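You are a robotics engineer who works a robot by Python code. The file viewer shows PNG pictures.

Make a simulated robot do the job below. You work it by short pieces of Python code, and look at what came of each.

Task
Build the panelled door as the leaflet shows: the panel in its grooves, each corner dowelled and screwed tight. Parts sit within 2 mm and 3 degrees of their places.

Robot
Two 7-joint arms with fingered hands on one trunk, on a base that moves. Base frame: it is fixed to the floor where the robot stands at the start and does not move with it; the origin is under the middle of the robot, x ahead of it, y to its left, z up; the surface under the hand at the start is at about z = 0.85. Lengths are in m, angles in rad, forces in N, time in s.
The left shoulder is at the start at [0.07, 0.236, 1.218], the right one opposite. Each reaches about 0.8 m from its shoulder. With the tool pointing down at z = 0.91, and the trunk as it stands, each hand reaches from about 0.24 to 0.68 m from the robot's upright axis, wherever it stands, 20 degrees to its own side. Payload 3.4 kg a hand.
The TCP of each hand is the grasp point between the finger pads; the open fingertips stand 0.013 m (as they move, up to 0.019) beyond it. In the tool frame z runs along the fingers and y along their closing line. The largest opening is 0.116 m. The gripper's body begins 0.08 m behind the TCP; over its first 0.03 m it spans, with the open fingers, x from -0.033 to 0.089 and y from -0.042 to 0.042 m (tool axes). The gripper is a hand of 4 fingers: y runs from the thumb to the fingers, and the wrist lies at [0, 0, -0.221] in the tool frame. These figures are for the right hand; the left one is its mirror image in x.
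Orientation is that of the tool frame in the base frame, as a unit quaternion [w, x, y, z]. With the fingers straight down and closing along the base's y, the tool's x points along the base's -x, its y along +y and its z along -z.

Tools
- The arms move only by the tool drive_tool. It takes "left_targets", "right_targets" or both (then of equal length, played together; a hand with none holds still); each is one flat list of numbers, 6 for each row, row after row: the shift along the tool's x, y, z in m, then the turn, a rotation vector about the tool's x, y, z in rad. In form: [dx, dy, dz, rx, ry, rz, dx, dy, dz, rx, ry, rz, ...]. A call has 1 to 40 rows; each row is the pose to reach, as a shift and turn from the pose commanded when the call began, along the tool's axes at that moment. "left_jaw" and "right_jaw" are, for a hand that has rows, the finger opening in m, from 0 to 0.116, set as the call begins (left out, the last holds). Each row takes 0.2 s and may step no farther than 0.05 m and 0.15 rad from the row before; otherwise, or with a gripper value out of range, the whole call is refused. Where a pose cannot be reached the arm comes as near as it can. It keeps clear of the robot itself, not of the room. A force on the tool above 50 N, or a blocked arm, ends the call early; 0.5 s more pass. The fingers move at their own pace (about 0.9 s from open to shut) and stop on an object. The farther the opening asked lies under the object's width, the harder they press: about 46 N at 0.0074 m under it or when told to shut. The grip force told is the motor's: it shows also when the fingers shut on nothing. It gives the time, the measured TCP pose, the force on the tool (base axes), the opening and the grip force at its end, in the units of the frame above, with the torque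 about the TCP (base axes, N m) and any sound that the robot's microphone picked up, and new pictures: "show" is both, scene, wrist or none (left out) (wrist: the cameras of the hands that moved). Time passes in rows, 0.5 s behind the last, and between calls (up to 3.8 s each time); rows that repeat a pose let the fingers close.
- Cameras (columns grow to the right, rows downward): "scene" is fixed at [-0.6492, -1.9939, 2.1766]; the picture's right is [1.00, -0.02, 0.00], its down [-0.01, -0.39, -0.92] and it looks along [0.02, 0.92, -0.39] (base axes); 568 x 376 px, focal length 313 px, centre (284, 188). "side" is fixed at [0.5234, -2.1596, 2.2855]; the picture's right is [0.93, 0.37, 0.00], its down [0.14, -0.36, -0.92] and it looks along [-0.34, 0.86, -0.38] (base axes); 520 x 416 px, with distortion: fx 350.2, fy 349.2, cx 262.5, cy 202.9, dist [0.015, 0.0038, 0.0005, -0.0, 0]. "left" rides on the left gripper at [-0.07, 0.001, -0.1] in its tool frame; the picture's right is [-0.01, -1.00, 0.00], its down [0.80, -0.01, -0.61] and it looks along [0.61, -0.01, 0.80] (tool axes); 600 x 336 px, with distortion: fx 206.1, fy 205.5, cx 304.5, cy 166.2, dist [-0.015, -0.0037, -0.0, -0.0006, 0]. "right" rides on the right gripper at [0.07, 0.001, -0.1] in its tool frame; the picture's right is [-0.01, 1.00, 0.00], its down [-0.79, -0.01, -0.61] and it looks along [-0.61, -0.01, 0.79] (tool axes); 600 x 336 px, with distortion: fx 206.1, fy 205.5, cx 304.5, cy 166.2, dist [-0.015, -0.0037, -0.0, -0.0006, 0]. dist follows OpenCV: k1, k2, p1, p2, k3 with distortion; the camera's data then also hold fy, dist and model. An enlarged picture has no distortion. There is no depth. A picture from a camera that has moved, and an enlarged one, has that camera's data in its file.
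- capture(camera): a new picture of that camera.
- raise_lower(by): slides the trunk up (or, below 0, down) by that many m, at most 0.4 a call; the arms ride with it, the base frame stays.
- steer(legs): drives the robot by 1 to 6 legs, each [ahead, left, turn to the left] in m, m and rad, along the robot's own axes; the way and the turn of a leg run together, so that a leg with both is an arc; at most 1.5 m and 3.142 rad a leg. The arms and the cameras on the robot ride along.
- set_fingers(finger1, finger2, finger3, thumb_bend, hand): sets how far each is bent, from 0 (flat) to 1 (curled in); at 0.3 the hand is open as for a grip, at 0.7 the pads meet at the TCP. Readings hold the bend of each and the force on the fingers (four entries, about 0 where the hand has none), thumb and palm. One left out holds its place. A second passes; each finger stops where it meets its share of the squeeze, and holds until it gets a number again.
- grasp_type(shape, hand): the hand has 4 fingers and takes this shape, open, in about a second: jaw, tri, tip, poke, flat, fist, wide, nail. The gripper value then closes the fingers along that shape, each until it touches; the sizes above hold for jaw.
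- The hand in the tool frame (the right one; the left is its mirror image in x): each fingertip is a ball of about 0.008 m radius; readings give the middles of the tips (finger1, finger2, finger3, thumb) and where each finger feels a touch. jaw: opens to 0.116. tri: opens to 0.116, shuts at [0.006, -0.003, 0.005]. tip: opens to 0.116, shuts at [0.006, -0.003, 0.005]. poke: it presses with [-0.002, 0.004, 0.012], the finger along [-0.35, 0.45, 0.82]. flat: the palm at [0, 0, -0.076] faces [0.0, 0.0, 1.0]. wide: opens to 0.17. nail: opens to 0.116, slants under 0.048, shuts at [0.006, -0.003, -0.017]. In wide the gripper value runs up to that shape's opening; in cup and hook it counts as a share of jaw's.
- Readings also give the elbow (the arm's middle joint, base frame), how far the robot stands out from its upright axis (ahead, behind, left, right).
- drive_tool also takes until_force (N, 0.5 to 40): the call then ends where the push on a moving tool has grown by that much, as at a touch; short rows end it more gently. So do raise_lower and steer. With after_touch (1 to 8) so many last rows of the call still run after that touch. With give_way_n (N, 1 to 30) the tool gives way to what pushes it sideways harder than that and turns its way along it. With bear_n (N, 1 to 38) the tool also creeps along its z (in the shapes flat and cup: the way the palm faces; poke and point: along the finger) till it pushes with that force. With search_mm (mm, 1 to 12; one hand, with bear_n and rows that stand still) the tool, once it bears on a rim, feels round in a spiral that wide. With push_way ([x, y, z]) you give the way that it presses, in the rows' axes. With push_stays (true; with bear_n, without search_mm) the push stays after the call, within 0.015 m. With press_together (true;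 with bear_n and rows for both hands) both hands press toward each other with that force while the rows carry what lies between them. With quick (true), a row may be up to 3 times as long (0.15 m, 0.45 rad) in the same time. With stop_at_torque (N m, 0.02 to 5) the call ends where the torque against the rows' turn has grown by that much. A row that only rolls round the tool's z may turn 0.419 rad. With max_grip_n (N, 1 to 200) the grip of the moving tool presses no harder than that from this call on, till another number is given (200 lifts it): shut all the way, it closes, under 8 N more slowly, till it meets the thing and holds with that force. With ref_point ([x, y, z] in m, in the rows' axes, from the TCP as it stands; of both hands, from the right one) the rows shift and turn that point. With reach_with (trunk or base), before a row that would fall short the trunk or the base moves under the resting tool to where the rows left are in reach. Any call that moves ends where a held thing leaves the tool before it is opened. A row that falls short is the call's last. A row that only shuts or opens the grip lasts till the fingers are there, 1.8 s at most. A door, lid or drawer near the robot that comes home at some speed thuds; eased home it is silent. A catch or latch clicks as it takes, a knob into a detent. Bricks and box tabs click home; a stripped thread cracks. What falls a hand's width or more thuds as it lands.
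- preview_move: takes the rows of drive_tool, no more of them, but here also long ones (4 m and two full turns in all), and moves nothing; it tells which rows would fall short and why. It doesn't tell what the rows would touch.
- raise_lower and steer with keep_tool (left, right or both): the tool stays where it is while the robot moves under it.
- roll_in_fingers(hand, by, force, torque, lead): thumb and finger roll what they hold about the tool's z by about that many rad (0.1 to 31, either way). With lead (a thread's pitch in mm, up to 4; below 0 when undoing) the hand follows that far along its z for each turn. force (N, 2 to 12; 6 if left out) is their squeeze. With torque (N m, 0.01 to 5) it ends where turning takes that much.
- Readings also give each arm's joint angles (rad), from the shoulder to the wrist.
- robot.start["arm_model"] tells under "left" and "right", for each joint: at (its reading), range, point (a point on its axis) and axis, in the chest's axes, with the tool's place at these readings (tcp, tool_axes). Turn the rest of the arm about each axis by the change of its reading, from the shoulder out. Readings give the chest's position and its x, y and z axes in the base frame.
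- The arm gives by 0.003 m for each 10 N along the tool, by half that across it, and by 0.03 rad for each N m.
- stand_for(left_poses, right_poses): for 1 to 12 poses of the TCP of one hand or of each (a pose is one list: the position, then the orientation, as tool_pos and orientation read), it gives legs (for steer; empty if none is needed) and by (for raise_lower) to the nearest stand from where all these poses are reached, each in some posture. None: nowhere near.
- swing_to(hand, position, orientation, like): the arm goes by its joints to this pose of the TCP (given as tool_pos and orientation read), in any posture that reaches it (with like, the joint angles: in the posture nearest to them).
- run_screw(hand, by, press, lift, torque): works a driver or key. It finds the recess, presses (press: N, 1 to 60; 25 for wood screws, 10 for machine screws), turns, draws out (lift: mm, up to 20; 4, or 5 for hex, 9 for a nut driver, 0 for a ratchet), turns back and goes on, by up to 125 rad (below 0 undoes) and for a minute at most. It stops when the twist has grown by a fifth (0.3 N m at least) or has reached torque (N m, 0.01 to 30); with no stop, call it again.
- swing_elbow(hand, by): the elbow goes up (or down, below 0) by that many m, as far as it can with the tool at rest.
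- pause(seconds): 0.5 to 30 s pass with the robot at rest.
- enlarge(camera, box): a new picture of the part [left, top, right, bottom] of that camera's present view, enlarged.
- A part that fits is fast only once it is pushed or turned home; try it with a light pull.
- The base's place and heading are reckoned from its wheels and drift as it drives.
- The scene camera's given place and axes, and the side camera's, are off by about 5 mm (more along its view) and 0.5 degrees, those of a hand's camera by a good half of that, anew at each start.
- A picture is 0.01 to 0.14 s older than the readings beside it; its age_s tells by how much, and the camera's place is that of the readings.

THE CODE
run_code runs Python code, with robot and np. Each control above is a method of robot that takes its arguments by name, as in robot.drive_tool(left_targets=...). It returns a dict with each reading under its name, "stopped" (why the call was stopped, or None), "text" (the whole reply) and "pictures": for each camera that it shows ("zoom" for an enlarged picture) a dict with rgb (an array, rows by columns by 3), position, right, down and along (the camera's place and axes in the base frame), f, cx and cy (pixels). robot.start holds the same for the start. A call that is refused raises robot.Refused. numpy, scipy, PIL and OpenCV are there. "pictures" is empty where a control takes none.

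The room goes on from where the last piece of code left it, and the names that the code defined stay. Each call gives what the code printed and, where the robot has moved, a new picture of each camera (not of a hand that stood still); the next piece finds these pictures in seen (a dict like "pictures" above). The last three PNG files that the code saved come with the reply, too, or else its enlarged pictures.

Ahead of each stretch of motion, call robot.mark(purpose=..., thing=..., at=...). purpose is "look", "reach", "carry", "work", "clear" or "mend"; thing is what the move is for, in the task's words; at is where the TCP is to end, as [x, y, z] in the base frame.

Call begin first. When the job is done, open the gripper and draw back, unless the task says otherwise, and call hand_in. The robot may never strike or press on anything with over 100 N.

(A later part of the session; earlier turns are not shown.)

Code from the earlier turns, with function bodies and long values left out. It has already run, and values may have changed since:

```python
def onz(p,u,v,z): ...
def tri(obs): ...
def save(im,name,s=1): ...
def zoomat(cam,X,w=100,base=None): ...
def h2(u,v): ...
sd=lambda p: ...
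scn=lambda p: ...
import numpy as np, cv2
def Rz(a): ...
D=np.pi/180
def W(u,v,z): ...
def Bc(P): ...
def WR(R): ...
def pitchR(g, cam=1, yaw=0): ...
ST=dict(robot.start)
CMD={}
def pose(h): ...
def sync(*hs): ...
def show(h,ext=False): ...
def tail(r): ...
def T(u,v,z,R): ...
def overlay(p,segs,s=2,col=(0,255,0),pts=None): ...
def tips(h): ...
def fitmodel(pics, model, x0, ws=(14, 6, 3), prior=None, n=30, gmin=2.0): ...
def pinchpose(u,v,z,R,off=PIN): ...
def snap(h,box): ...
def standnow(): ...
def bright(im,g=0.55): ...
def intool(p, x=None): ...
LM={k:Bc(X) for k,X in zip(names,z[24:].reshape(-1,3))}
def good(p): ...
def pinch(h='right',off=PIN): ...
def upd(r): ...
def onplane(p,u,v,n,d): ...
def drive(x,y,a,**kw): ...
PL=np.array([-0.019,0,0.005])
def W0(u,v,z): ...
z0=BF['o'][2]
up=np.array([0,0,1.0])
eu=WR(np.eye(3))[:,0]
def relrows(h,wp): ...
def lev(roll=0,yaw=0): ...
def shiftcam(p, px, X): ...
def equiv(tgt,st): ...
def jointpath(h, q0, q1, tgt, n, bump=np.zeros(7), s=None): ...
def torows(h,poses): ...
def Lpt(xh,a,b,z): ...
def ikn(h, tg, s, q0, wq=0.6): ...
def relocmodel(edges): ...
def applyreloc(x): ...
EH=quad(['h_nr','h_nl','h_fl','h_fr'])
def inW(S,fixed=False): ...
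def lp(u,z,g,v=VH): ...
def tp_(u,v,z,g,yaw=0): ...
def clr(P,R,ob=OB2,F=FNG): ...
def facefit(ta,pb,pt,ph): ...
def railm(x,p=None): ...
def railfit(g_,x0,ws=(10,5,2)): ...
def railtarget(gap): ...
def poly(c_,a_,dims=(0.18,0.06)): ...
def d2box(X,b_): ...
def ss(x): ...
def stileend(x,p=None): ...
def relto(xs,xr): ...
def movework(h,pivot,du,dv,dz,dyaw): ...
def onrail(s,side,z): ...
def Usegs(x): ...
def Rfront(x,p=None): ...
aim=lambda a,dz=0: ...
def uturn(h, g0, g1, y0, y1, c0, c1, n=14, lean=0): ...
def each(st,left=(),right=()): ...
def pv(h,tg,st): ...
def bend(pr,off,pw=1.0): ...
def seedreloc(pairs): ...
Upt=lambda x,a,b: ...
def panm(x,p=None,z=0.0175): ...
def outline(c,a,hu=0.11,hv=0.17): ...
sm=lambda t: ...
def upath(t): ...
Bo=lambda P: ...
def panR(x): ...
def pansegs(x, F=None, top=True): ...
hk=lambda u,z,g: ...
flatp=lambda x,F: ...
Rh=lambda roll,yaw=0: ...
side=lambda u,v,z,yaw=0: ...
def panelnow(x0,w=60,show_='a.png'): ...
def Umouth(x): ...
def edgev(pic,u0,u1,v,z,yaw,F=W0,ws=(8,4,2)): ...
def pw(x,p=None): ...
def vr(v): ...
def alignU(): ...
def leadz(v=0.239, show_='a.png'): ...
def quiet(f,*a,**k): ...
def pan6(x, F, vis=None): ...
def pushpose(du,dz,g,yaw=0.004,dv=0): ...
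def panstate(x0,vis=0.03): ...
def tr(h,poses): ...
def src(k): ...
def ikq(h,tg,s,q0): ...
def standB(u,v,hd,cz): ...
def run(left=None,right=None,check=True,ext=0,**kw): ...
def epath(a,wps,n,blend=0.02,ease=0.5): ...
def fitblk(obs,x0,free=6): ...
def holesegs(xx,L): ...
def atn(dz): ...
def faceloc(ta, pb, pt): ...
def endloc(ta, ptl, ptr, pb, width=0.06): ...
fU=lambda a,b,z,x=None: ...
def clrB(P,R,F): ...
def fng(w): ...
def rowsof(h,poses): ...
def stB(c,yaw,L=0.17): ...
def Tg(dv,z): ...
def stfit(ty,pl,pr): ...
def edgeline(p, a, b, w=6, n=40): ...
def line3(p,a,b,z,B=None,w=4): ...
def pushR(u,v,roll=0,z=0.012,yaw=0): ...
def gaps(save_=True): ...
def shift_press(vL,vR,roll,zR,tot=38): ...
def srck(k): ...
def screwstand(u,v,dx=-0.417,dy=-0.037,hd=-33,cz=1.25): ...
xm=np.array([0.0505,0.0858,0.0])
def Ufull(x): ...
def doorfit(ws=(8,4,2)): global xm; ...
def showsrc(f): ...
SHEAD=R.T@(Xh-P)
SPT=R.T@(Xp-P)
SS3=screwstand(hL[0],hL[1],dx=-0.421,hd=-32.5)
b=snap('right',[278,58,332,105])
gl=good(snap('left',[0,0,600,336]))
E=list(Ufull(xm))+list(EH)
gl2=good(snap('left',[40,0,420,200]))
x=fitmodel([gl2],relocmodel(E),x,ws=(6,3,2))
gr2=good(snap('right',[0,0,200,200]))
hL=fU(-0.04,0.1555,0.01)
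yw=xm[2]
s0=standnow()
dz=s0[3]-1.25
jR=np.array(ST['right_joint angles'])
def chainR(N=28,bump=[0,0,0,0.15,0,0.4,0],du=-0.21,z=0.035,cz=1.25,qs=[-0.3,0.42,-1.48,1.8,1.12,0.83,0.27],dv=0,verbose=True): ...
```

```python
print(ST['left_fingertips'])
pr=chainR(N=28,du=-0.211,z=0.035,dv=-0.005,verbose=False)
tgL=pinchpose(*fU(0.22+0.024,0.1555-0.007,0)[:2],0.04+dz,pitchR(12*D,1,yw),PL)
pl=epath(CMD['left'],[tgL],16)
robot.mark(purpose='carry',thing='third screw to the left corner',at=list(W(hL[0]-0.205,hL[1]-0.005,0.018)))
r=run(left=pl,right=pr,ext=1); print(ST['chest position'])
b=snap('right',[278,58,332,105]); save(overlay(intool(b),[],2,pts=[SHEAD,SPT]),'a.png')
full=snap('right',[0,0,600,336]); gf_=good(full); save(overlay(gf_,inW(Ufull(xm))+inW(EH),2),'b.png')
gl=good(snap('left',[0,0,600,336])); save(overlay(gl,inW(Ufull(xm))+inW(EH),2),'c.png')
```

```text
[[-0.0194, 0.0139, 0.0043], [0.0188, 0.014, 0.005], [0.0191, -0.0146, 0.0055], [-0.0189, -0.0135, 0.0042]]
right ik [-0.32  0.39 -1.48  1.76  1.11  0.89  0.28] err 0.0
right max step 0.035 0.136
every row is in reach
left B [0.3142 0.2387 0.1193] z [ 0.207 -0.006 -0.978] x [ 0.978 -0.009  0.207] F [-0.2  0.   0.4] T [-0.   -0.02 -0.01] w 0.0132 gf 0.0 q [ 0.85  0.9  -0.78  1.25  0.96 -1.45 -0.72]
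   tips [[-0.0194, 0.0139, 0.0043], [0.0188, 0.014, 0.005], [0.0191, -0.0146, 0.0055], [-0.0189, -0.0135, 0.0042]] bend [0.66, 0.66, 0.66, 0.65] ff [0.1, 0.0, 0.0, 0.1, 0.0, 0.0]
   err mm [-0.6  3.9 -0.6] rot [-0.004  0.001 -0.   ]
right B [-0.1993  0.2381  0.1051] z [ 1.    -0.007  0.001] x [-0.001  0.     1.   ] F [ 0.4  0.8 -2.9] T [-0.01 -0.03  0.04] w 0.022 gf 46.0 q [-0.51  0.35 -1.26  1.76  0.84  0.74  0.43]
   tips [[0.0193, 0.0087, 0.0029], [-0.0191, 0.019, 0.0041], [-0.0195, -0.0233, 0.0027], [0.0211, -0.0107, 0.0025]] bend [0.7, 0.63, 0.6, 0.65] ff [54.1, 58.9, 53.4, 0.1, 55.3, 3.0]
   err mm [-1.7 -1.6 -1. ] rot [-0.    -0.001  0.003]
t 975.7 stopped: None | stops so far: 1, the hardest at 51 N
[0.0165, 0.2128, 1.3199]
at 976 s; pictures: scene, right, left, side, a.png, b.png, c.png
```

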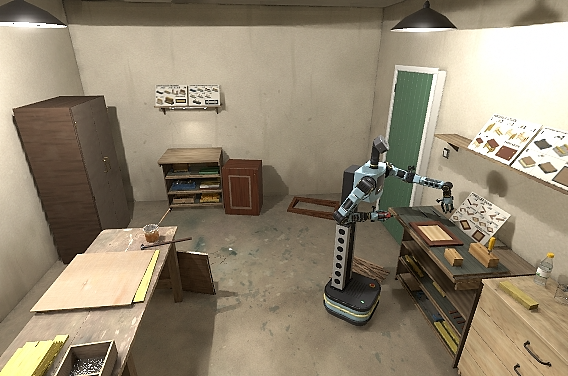

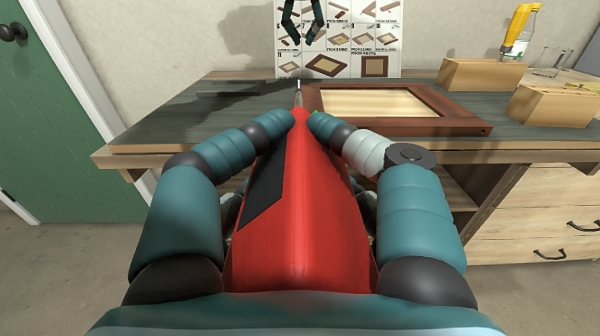

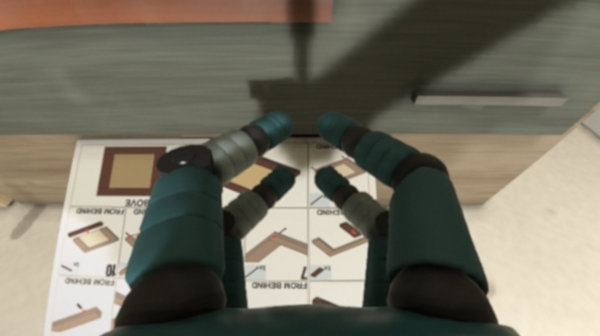

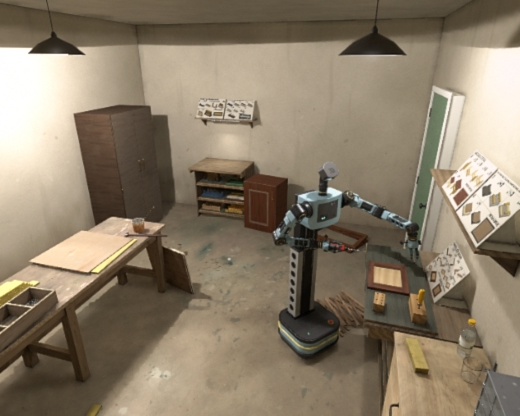

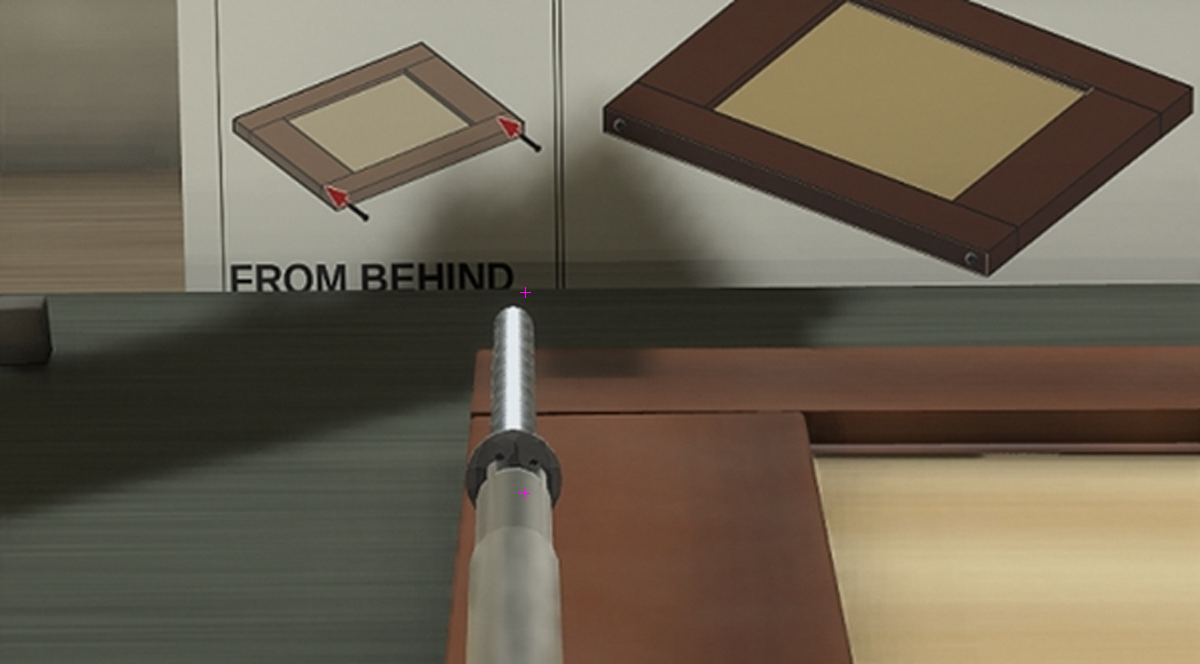

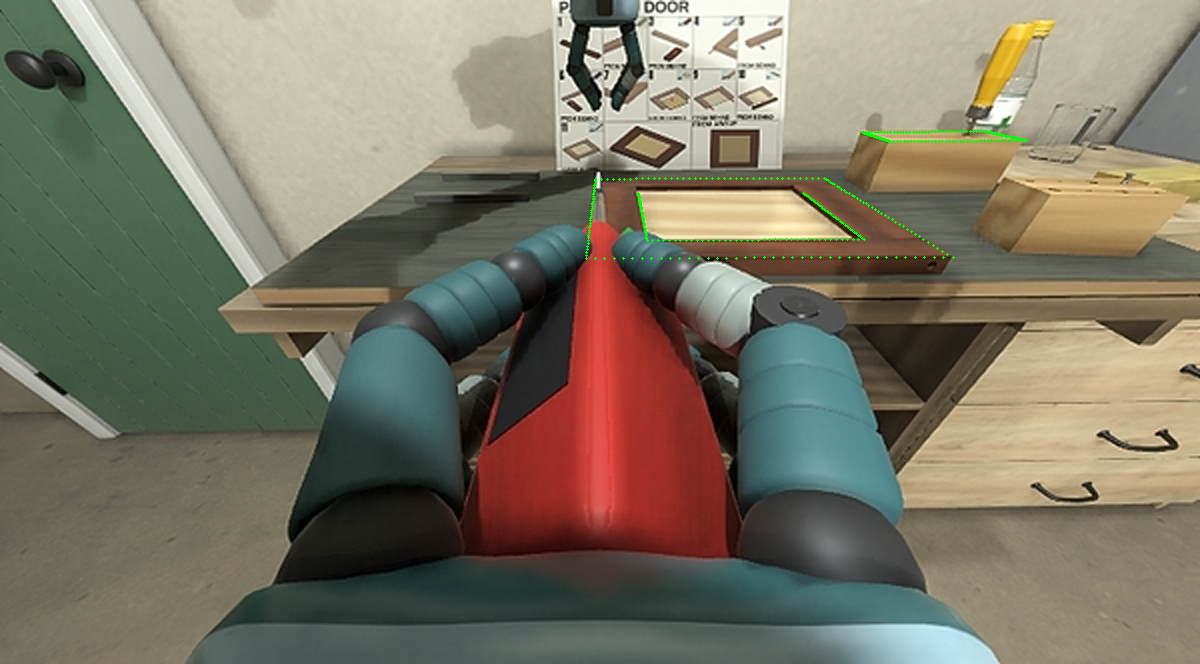

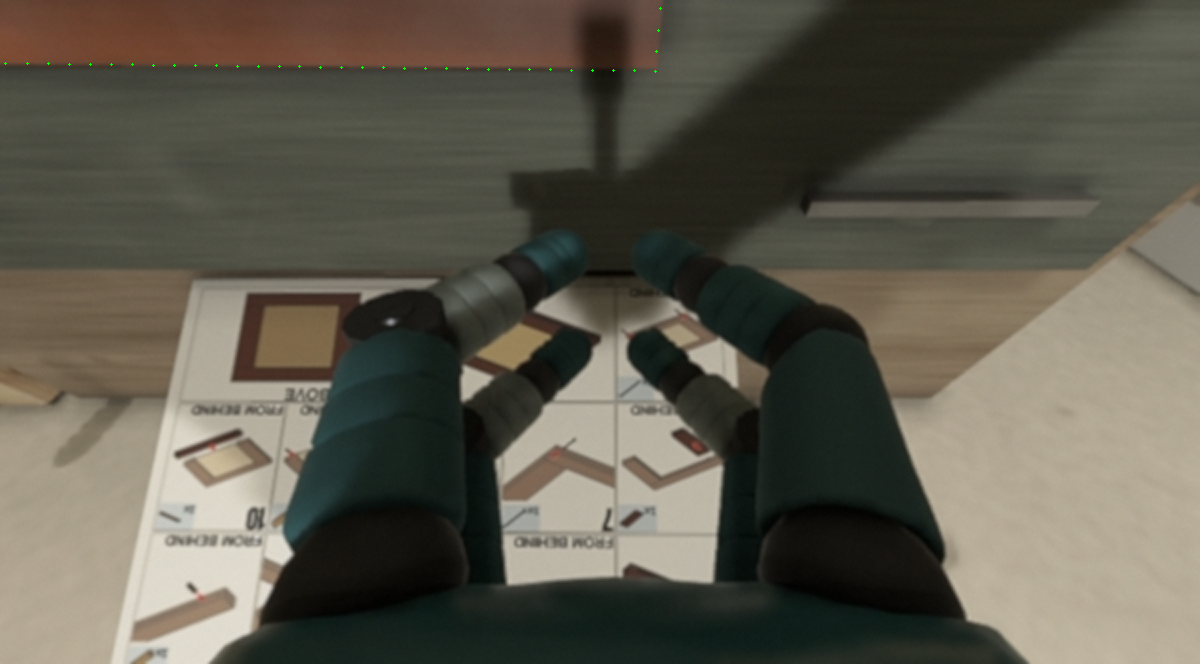

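```python
P,R=pose('right')
robot.mark(purpose='carry',thing='third screw to the left corner',at=list(P-0.07*up))
r=upd(robot.raise_lower(by=-0.07)); sync(); show('right'); show('left'); print(ST['chest position'],tail(r))
def Lfront2(x,p=None):
    R_=WR(Rz(x[2])); c=W(x[0],x[1],x[3]); f=lambda a,b,z: c+R_@np.array([a,b,z])
    return [(f(0,-0.02,0.02),f(0,-0.32,0.02)),(f(0,-0.02,0),f(0,-0.32,0)),(f(0,0.0145,0.003),f(0,0.0145,0.02)),(f(0,-0.3255,0.0),f(0,-0.3255,0.02)),
            (f(0.01,0.0145,0.02),f(0.26,0.0145,0.02)),(f(0.05,-0.0455,0.02),f(0.22,-0.0455,0.02)),(f(0.26,0.01,0.02),f(0.26,-0.3,0.02)),(f(0.04,-0.06,0.02),f(0.04,-0.26,0.02)),(f(0.01,-0.3255,0.02),f(0.26,-0.3255,0.02))]
xh=np.array([hL[0],hL[1],yw,0.0])
b=snap('right',[255,40,385,120]); gb=good(b); save(overlay(gb,Lfront2(xh),2),'a.png')
gw2=good(snap('right',[380,50,530,135])); save(overlay(gw2,Lfront2(xh),2),'b.png')
zc=scn(zoomat('scene',W0(0.0,0.245,0.02),30)); save(zc,'c.png',2)
```

```text
right B [-0.1993  0.24    0.0354] z [ 1.    -0.007  0.001] x [-0.001  0.     1.   ] F [-0.3  0.1 -2.9] T [-0.01  0.01  0.01] w 0.022 gf 45.9 q [-0.52  0.35 -1.26  1.76  0.84  0.74  0.42]
left B [0.3153 0.2388 0.0502] z [ 0.207 -0.006 -0.978] x [ 0.978 -0.009  0.207] F [-0.1  0.  -0.1] T [-0.04 -0.02  0.01] w 0.0132 gf 0.1 q [ 0.86  0.91 -0.8   1.25  0.97 -1.45 -0.71]
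[0.0173, 0.2125, 1.2503] stops so far: 1, the hardest at 51 N
at 977 s; pictures: scene, right, left, side, a.png, b.png, c.png
```

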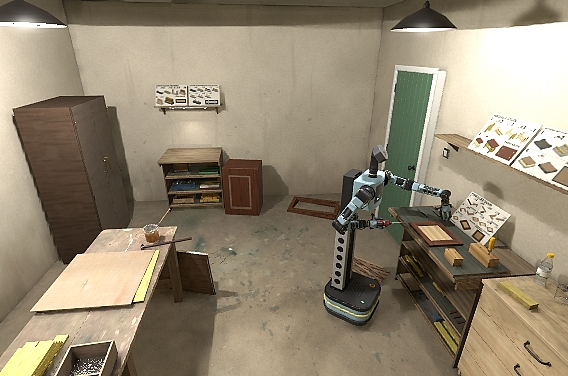

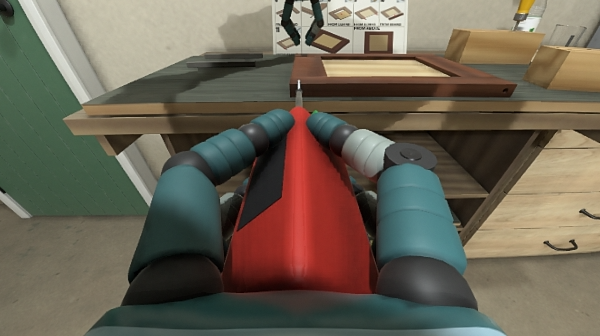

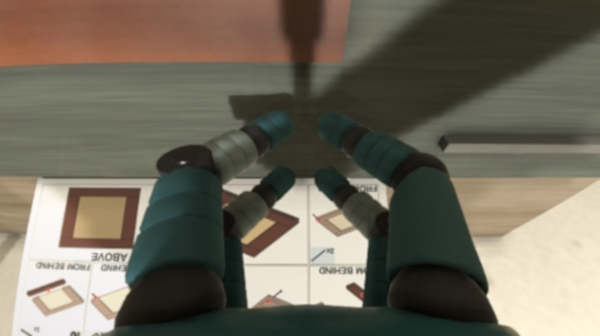

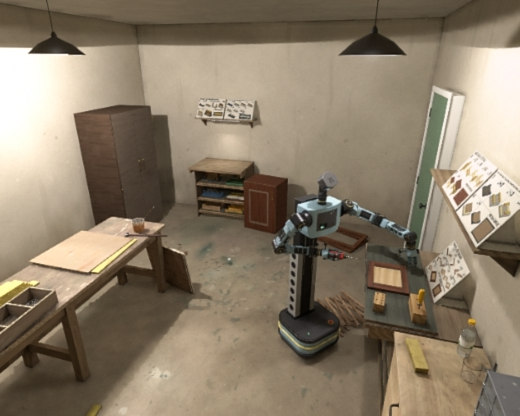

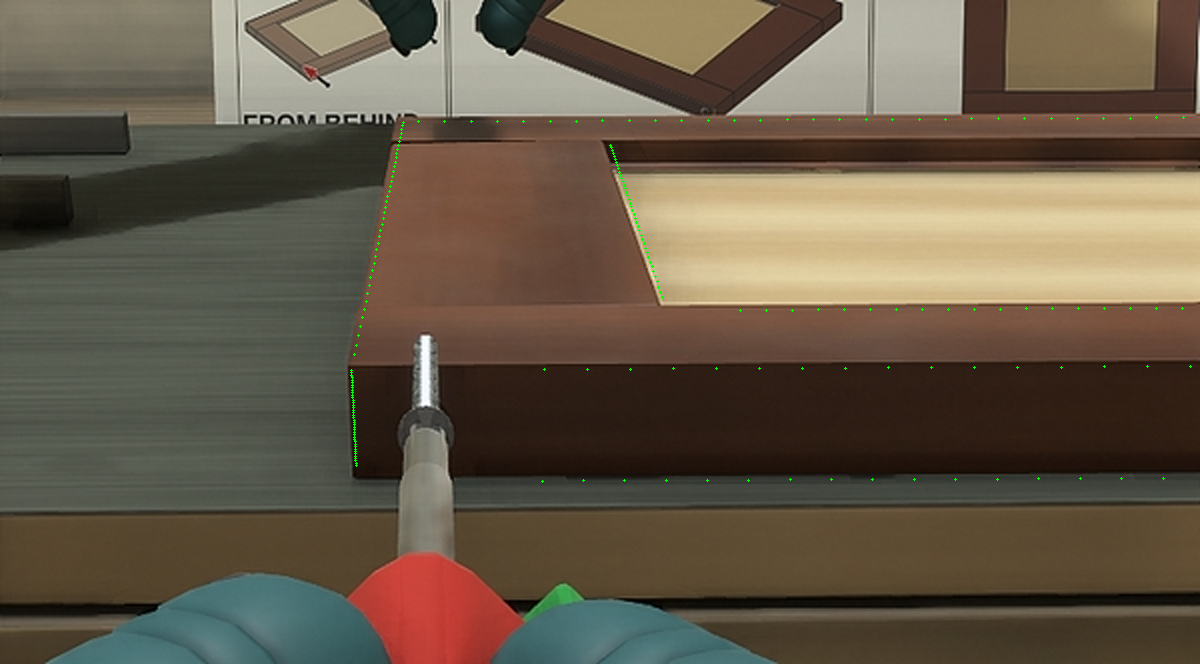

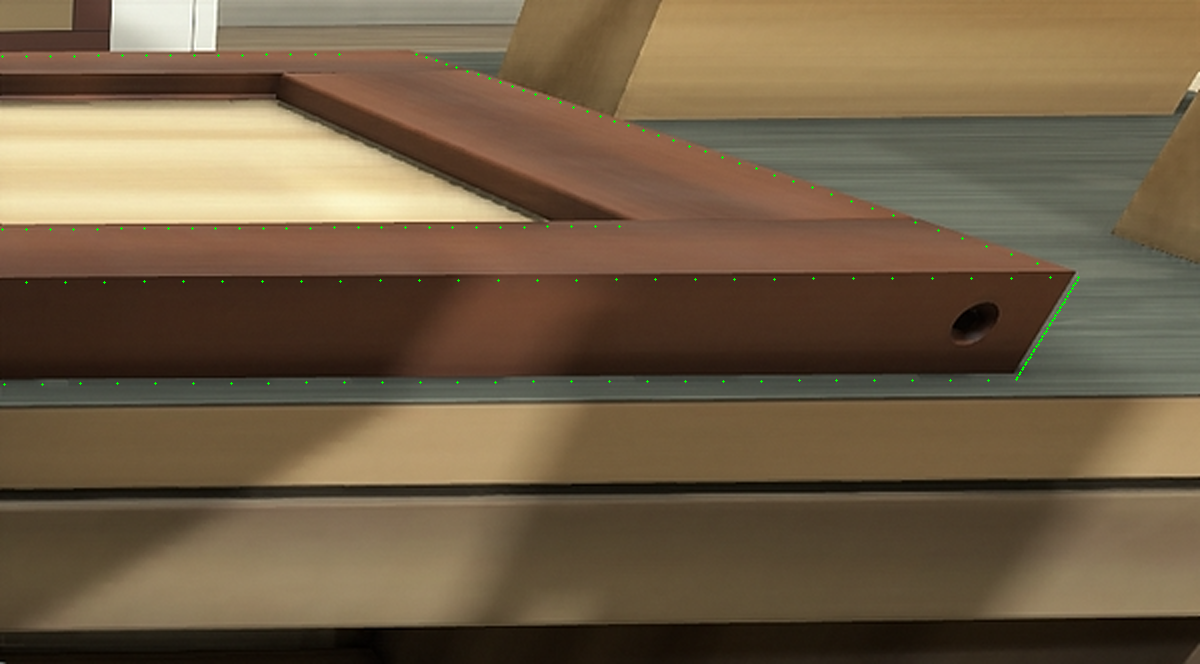

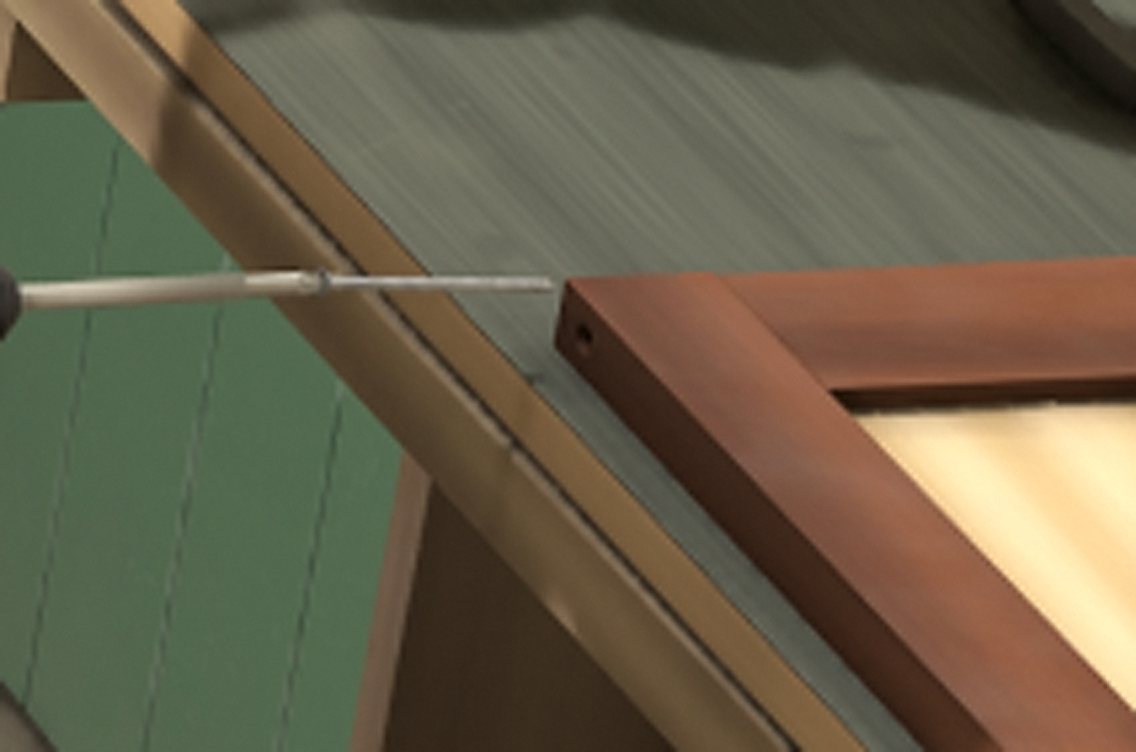

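```python
xh=fitmodel([gb,gw2],Lfront2,xh,ws=(8,4,3),prior=[1,1,1,0.01])
n_=WR(Rz(xh[2]))[:,0]
Hr=onplane(gw2,*h2(975,323),n_,Lpt(xh,0,0,0)@n_); print('right hole in work axes',((Hr-Lpt(xh,0,0,0))@WR(Rz(xh[2]))).round(4))
save(overlay(gb,Lfront2(xh),2,pts=[Lpt(xh,0,0,0.01)]+tips('left')),'a.png')
P,R=pose('right'); b=snap('right',[278,58,332,105]); g=good(b)
SPT=R.T@(onplane(g,*h2(513,315),R[:,2],(P+R[:,2]*0.201)@R[:,2])-P); SHEAD=R.T@(onplane(g,*h2(514,476),R[:,2],(P+R[:,2]*0.136)@R[:,2])-P); print(SPT,SHEAD)
save(overlay(g,[],2,pts=[P+R@SPT,P+R@SHEAD]),'b.png')
zc2=shiftcam(zc,h2(583,337),Lpt(xh,0,0,0.01))
for nm,o in (('pt',[(g,*h2(513,315)),(zc2,*h2(553,285))]),('head',[(g,*h2(514,476)),(zc2,*h2(321,281))])):
    X,e=tri(o); print(nm,(R.T@(X-P)).round(4),np.round(e,4))
print('shaft near nose',(R.T@(onplane(zc2,*h2(22,295),R[:,1],(P+R@np.array([0,-0.004,0]))@R[:,1])-P)).round(4),(R.T@(onplane(zc2,*h2(240,285),R[:,1],(P+R@np.array([0,-0.005,0]))@R[:,1])-P)).round(4))
gl2=good(snap('left',[120,0,480,200])); save(overlay(gl2,Lfront2(xh),2),'c.png')
```

```text
fit [ 0.0123  0.2453 -0.0043  0.0011] n 238 inl 190 med 0.15
right hole in work axes [ 0.     -0.3117  0.01  ]
[-0.0071 -0.0069  0.201 ] [-0.0025 -0.0053  0.136 ]
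pt [-0.0078 -0.0066  0.2009] [0.0008 0.0008]
head [-0.0035 -0.0052  0.138 ] [0.0003 0.0003]
shaft near nose [-0.0035 -0.004   0.0587] [-0.0039 -0.005   0.1165]
at 977 s; pictures: a.png, b.png, c.png
```

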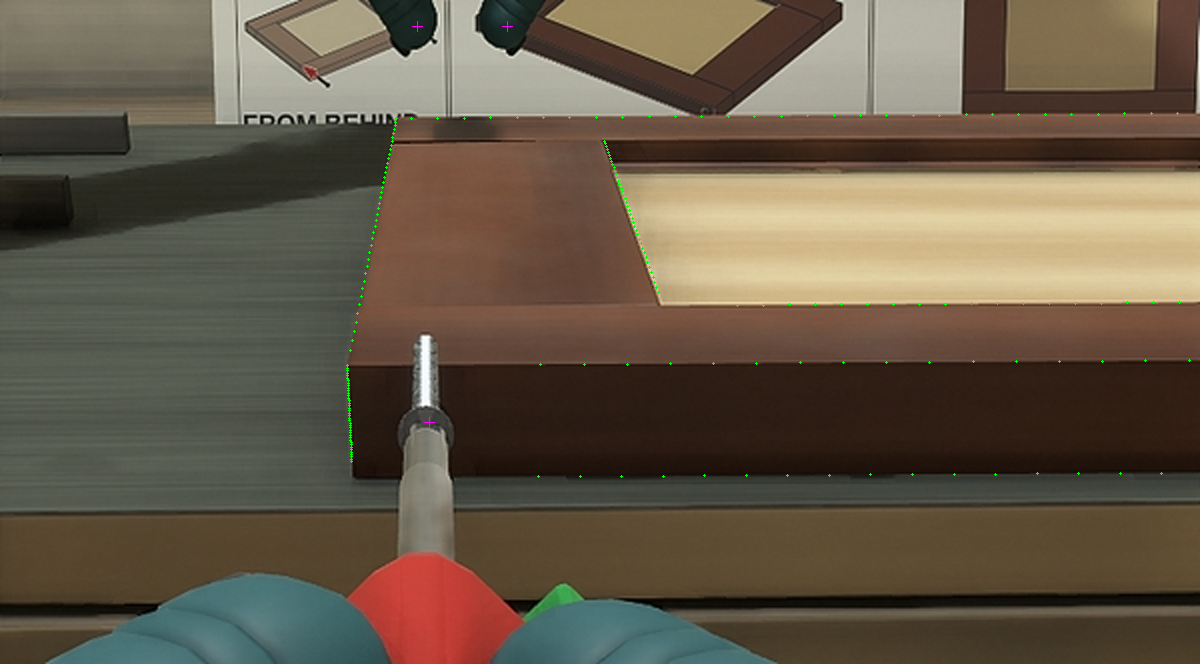

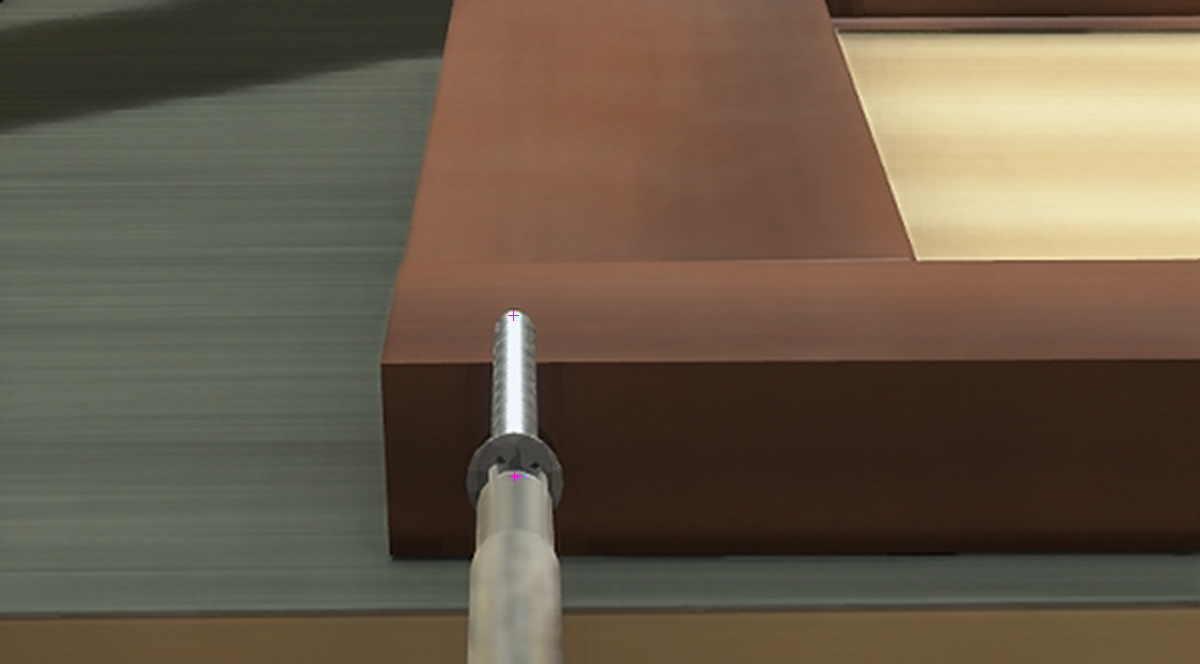

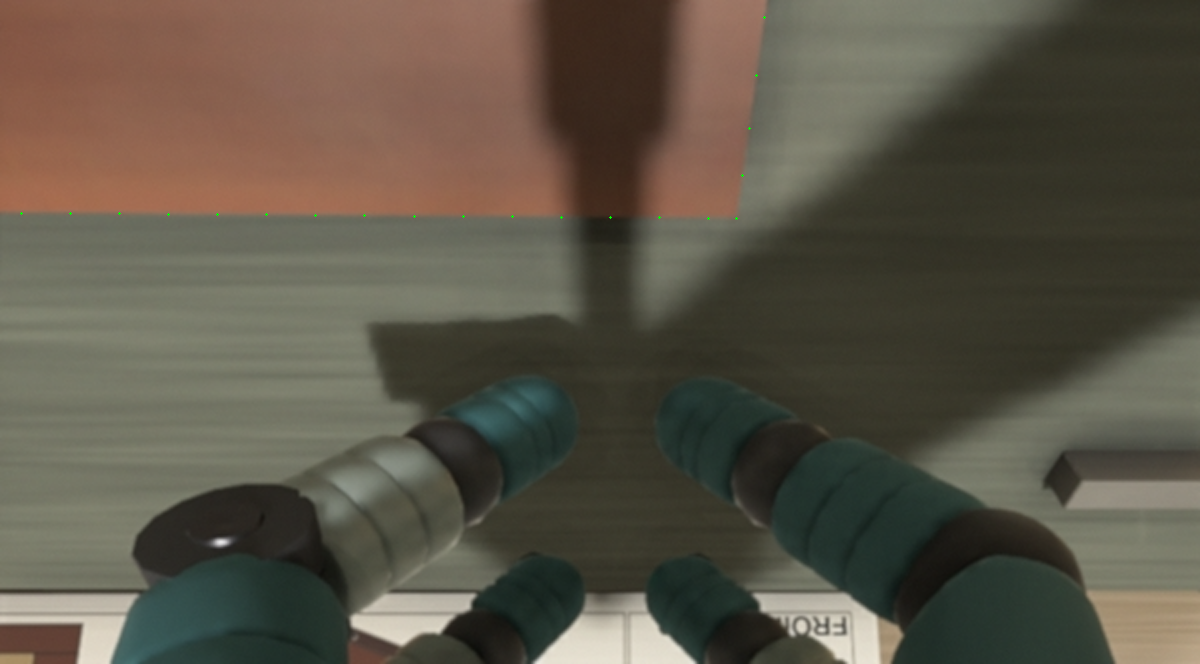

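```python
ywd=xh[2]; Rr=WR(lev(0,ywd-0.017)); SPT=np.array([-0.0074,-0.0068,0.201]); SHEAD=np.array([-0.003,-0.0053,0.137])
aim=lambda a,dz=0,db=0: (Lpt(xh,a,-0.0005+db,0.0098+dz)-Rr@SPT,Rr)
Rl=WR(pitchR(12*D,1,ywd)); back=lambda a,z: (Lpt(xh,0.26+0.011+a,-0.008,z-xh[3])-Rl@PL,Rl)
sync()
wr=epath(CMD['right'],[aim(-0.009,0.006),aim(-0.005)],5,blend=0.004); wl=epath(CMD['left'],[back(0.010,0.024),back(0.006,0.0105),back(0.0025,0.009)],5,blend=0.006)
print(robot.preview_move(right_targets=rowsof('right',wr+[aim(0.03,-0.004),aim(0.072,-0.004)]))['text'][:100])
robot.mark(purpose='reach',thing='back the door, third screw to its hole',at=list(aim(-0.005)[0]))
r=run(left=wl,right=wr)
print('left PL',pinch('left',PL))
P,R=pose('right'); print('point - hole',((P+R@SPT-Lpt(xh,0,-0.0005,0.01))@WR(Rz(ywd))*1000).round(1))
b=snap('right',[272,58,327,103]); gb=good(b); save(overlay(gb,Lfront2(xh),2,pts=[Lpt(xh,0,-0.0005,0.01)]),'a.png')
zc=scn(zoomat('scene',W0(0.005,0.245,0.012),14)); save(zc,'c.png',2)
save(overlay(good(snap('left',[200,40,420,200])),Lfront2(xh),2),'b.png')
```

```text
every row is in reach
right fingertips at the last pose, as now bent (base frame): [[0.304, 0.211, 0
left B [0.3042 0.2365 0.018 ] z [ 0.207  0.004 -0.978] x [ 0.978 -0.002  0.207] F [-1.3  1.1  0.4] T [ 0.03 -0.01  0.  ] w 0.0132 gf 0.0 q [ 0.8   0.89 -0.82  1.25  0.94 -1.4  -0.67]
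   err mm [0.9 0.4 0.2] rot [0.005 0.001 0.003]
right B [-0.1943  0.2432  0.0181] z [ 1.    -0.027  0.003] x [-0.003  0.     1.   ] F [ 0.4  0.7 -3. ] T [-0.01 -0.05  0.01] w 0.022 gf 46.2 q [-0.43  0.32 -1.33  1.66  0.92  0.83  0.42]
   err mm [-0.5  0.8 -0.2] rot [-0.    -0.003 -0.005]
t 978.8 stopped: None | stops so far: 1, the hardest at 51 N
left PL [0.2866 0.2365 0.0092]
point - hole [-5.5 -0.2  0.1]
at 979 s; pictures: scene, right, left, side, a.png, c.png, b.png
```

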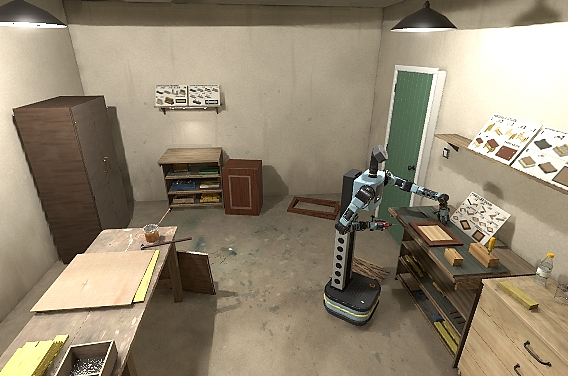

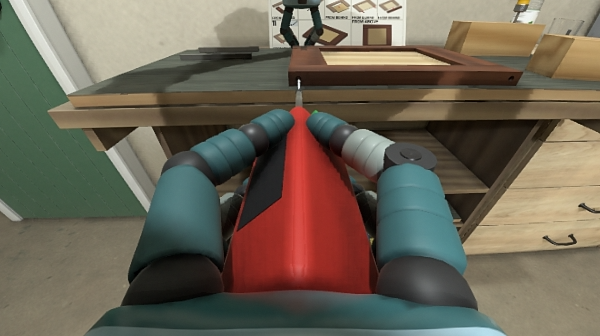

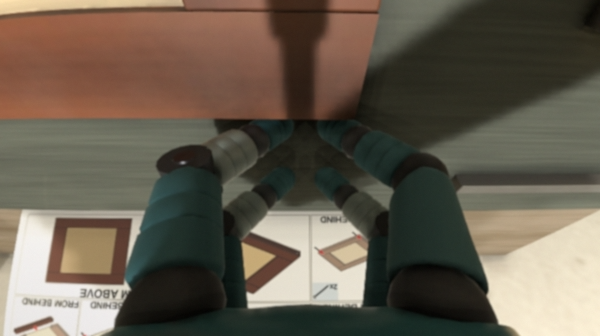

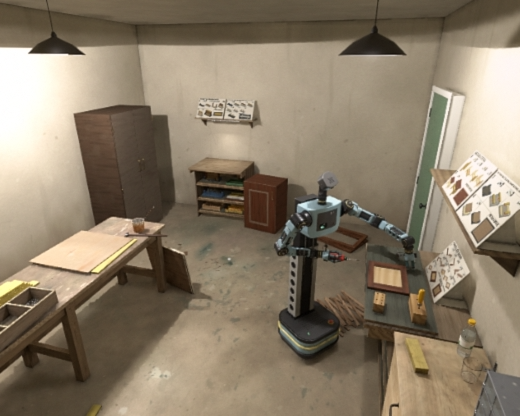

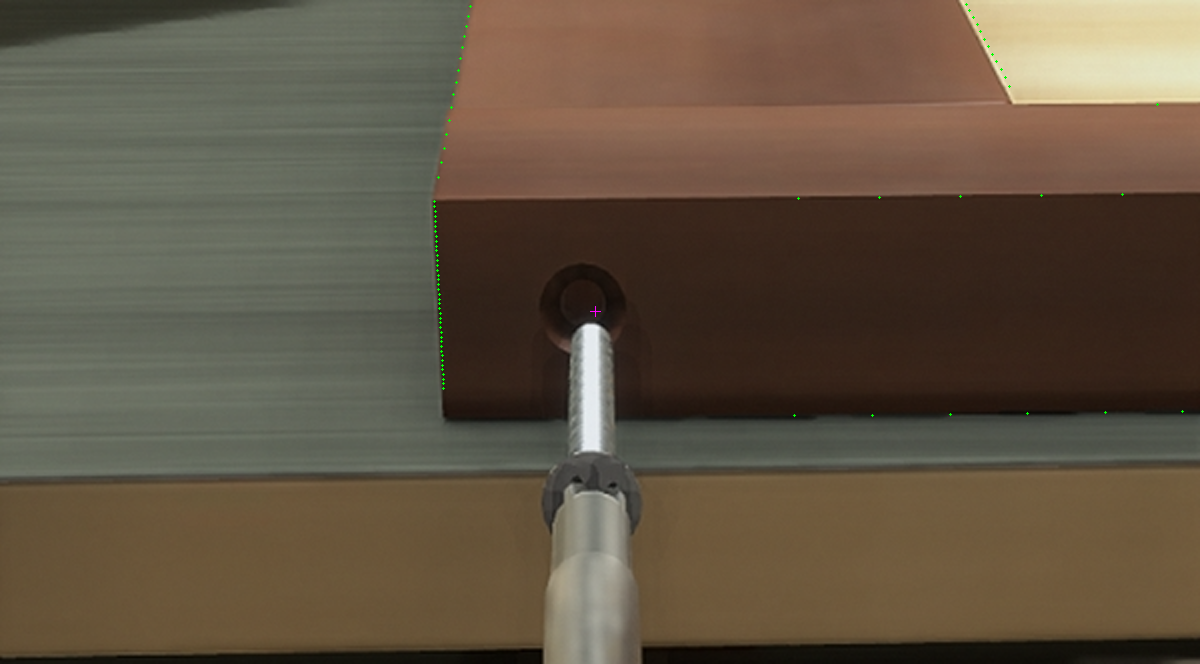

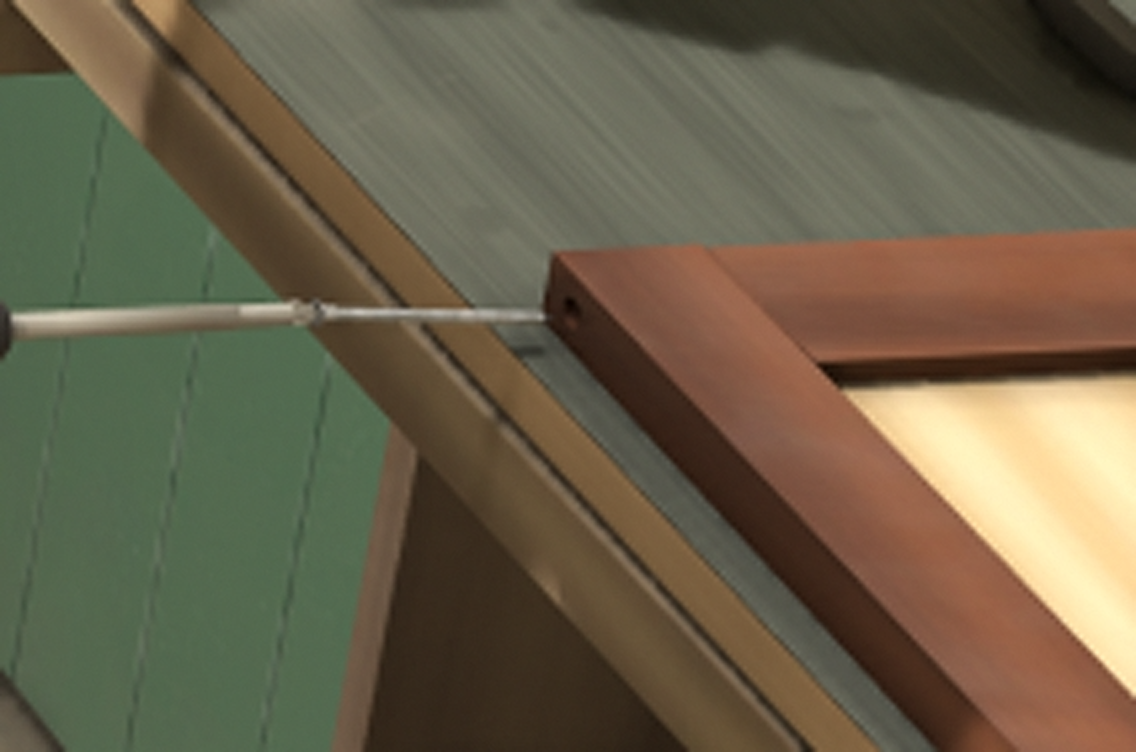

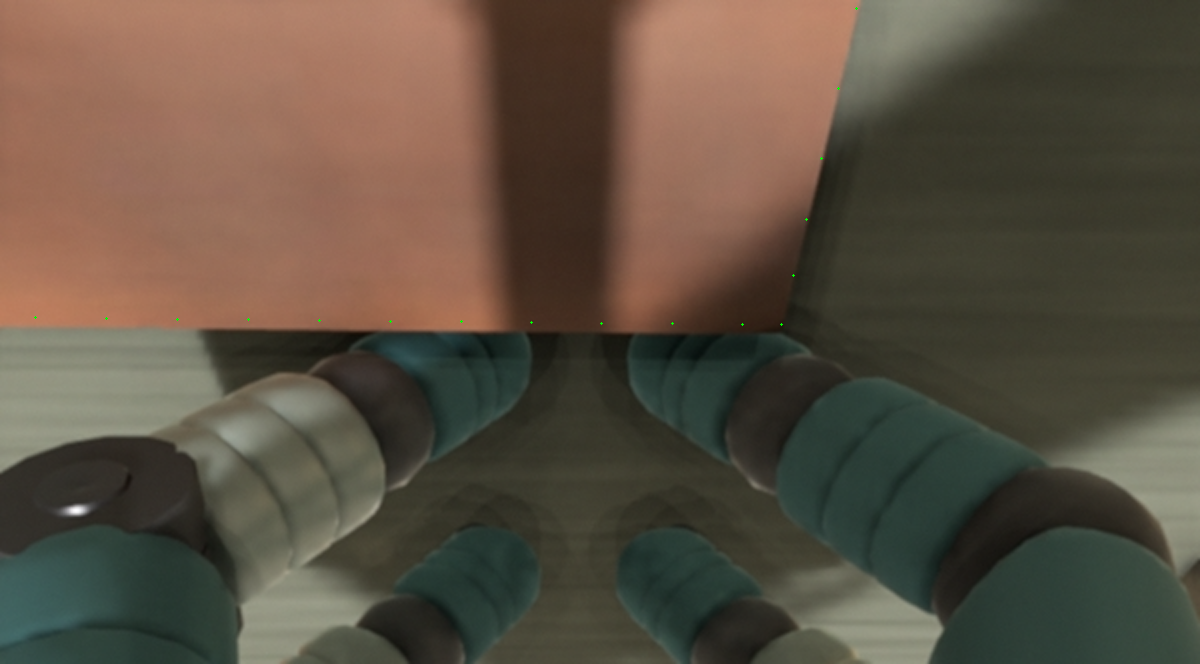

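```python
n_=WR(Rz(ywd))[:,0]
Hp=onplane(gb,*h2(583,308),n_,Lpt(xh,0,0,0)@n_); print('hole vs model',((Hp-Lpt(xh,0,0,0.01))@WR(Rz(ywd))*1000).round(1))
zc2=shiftcam(zc,h2(572,308),Hp)
X,e=tri([(gb,*h2(592,330)),(zc2,*h2(547,316))]); print('point-hole',((X-Hp)@WR(Rz(ywd))*1000).round(1),np.round(e,4))
X1=onplane(gb,*h2(592,330),R[:,2],(P+R[:,2]*0.201)@R[:,2]); print('hand cam only',((X1-Hp)@WR(Rz(ywd))*1000).round(1))
X2=onplane(gb,*h2(591,498),R[:,2],(P+R[:,2]*0.136)@R[:,2]); print('head',((X2-Hp)@WR(Rz(ywd))*1000).round(1))
im=bright(zc,0.6); im=im['rgb'] if isinstance(im,dict) else im
save(im[120:200,230:330],'c.png',10)
```

```text
hole vs model [-0.   0.6  0.3]
point-hole [-6.9 -1.1 -0.8] [0.0006 0.0006]
hand cam only [-5.5 -0.9 -0.6]
head [-70.5  -1.    3.9]
at 979 s; pictures: c.png
```

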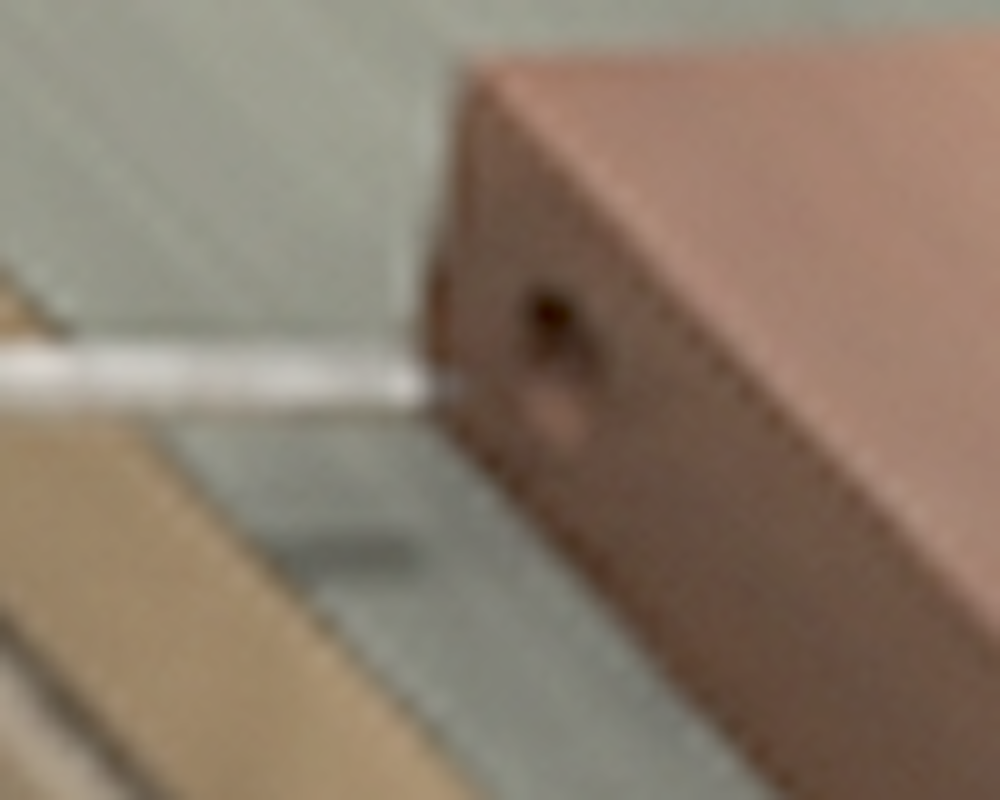

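```python
robot.mark(purpose='work',thing='feed the third screw into its hole',at=list(pose('right')[0]+0.034*eu))
sync()
cw=np.cos(ywd); sw=np.sin(ywd)
F=[(0.003,0.0009),(0.006,0.0009),(0.010,0.0003),(0.014,-0.0008),(0.019,-0.0018),(0.024,-0.0028),(0.029,-0.0034),(0.035,-0.0037)]
rowsR=relrows('right',[(a*cw,a*sw+0.001,dz_) for a,dz_ in F])
rowsL=relrows('left',[(-0.0025*min(1,(i+1)/3),0,-0.0035*min(1,(i+1)/3)) for i in range(len(F))])
r=upd(robot.drive_tool(right_targets=rowsR,left_targets=rowsL,until_force=9)); sync(); show('right',1); show('left',1); print(r['stopped'],tail(r))
b=snap('right',[272,58,327,103]); gb=good(b); save(overlay(gb,Lfront2(xh),2,pts=[Lpt(xh,0,0.0006,0.0103)]),'a.png')
zc=scn(zoomat('scene',W0(0.005,0.245,0.012),14)); save(zc,'c.png',2)
zs=sd(zoomat('side',W0(0.02,0.245,0.012),14)); save(zs,'b.png',2)
```

```text
right B [-0.1578  0.2441  0.0142] z [ 1.    -0.027  0.001] x [-0.001  0.     1.   ] F [ 0.7  0.3 -3.2] T [ 0.02 -0.04 -0.02] w 0.022 gf 45.9 q [-0.36  0.24 -1.32  1.6   0.97  0.78  0.4 ]
   tips [[0.0193, 0.0087, 0.0029], [-0.0191, 0.019, 0.0041], [-0.0195, -0.0233, 0.0027], [0.0209, -0.0121, 0.0022]] bend [0.7, 0.63, 0.6, 0.65] ff [53.6, 60.2, 55.6, 0.0, 59.3, 2.7]
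left B [0.3011 0.2352 0.0187] z [ 0.205  0.002 -0.979] x [ 0.979 -0.002  0.205] F [ 2.7 -1.1  7. ] T [-0.05  0.12  0.  ] w 0.0101 gf 0.1 q [ 0.79  0.89 -0.82  1.26  0.94 -1.4  -0.67]
   tips [[-0.0186, 0.0139, 0.0055], [0.0188, 0.014, 0.005], [0.0191, -0.0146, 0.0055], [-0.0183, -0.0127, 0.005]] bend [0.66, 0.66, 0.66, 0.67] ff [4.4, 0.0, 0.0, 0.0, 3.9, 0.0]
None left joints allow a turn about the tool's z of: [2.443, -4.712] | right joints allow a turn about the tool's z of: [2.618, -1.571] | stops so far: 1, the hardest at 51 N
at 981 s; pictures: scene, right, side, a.png, c.png, b.png
```

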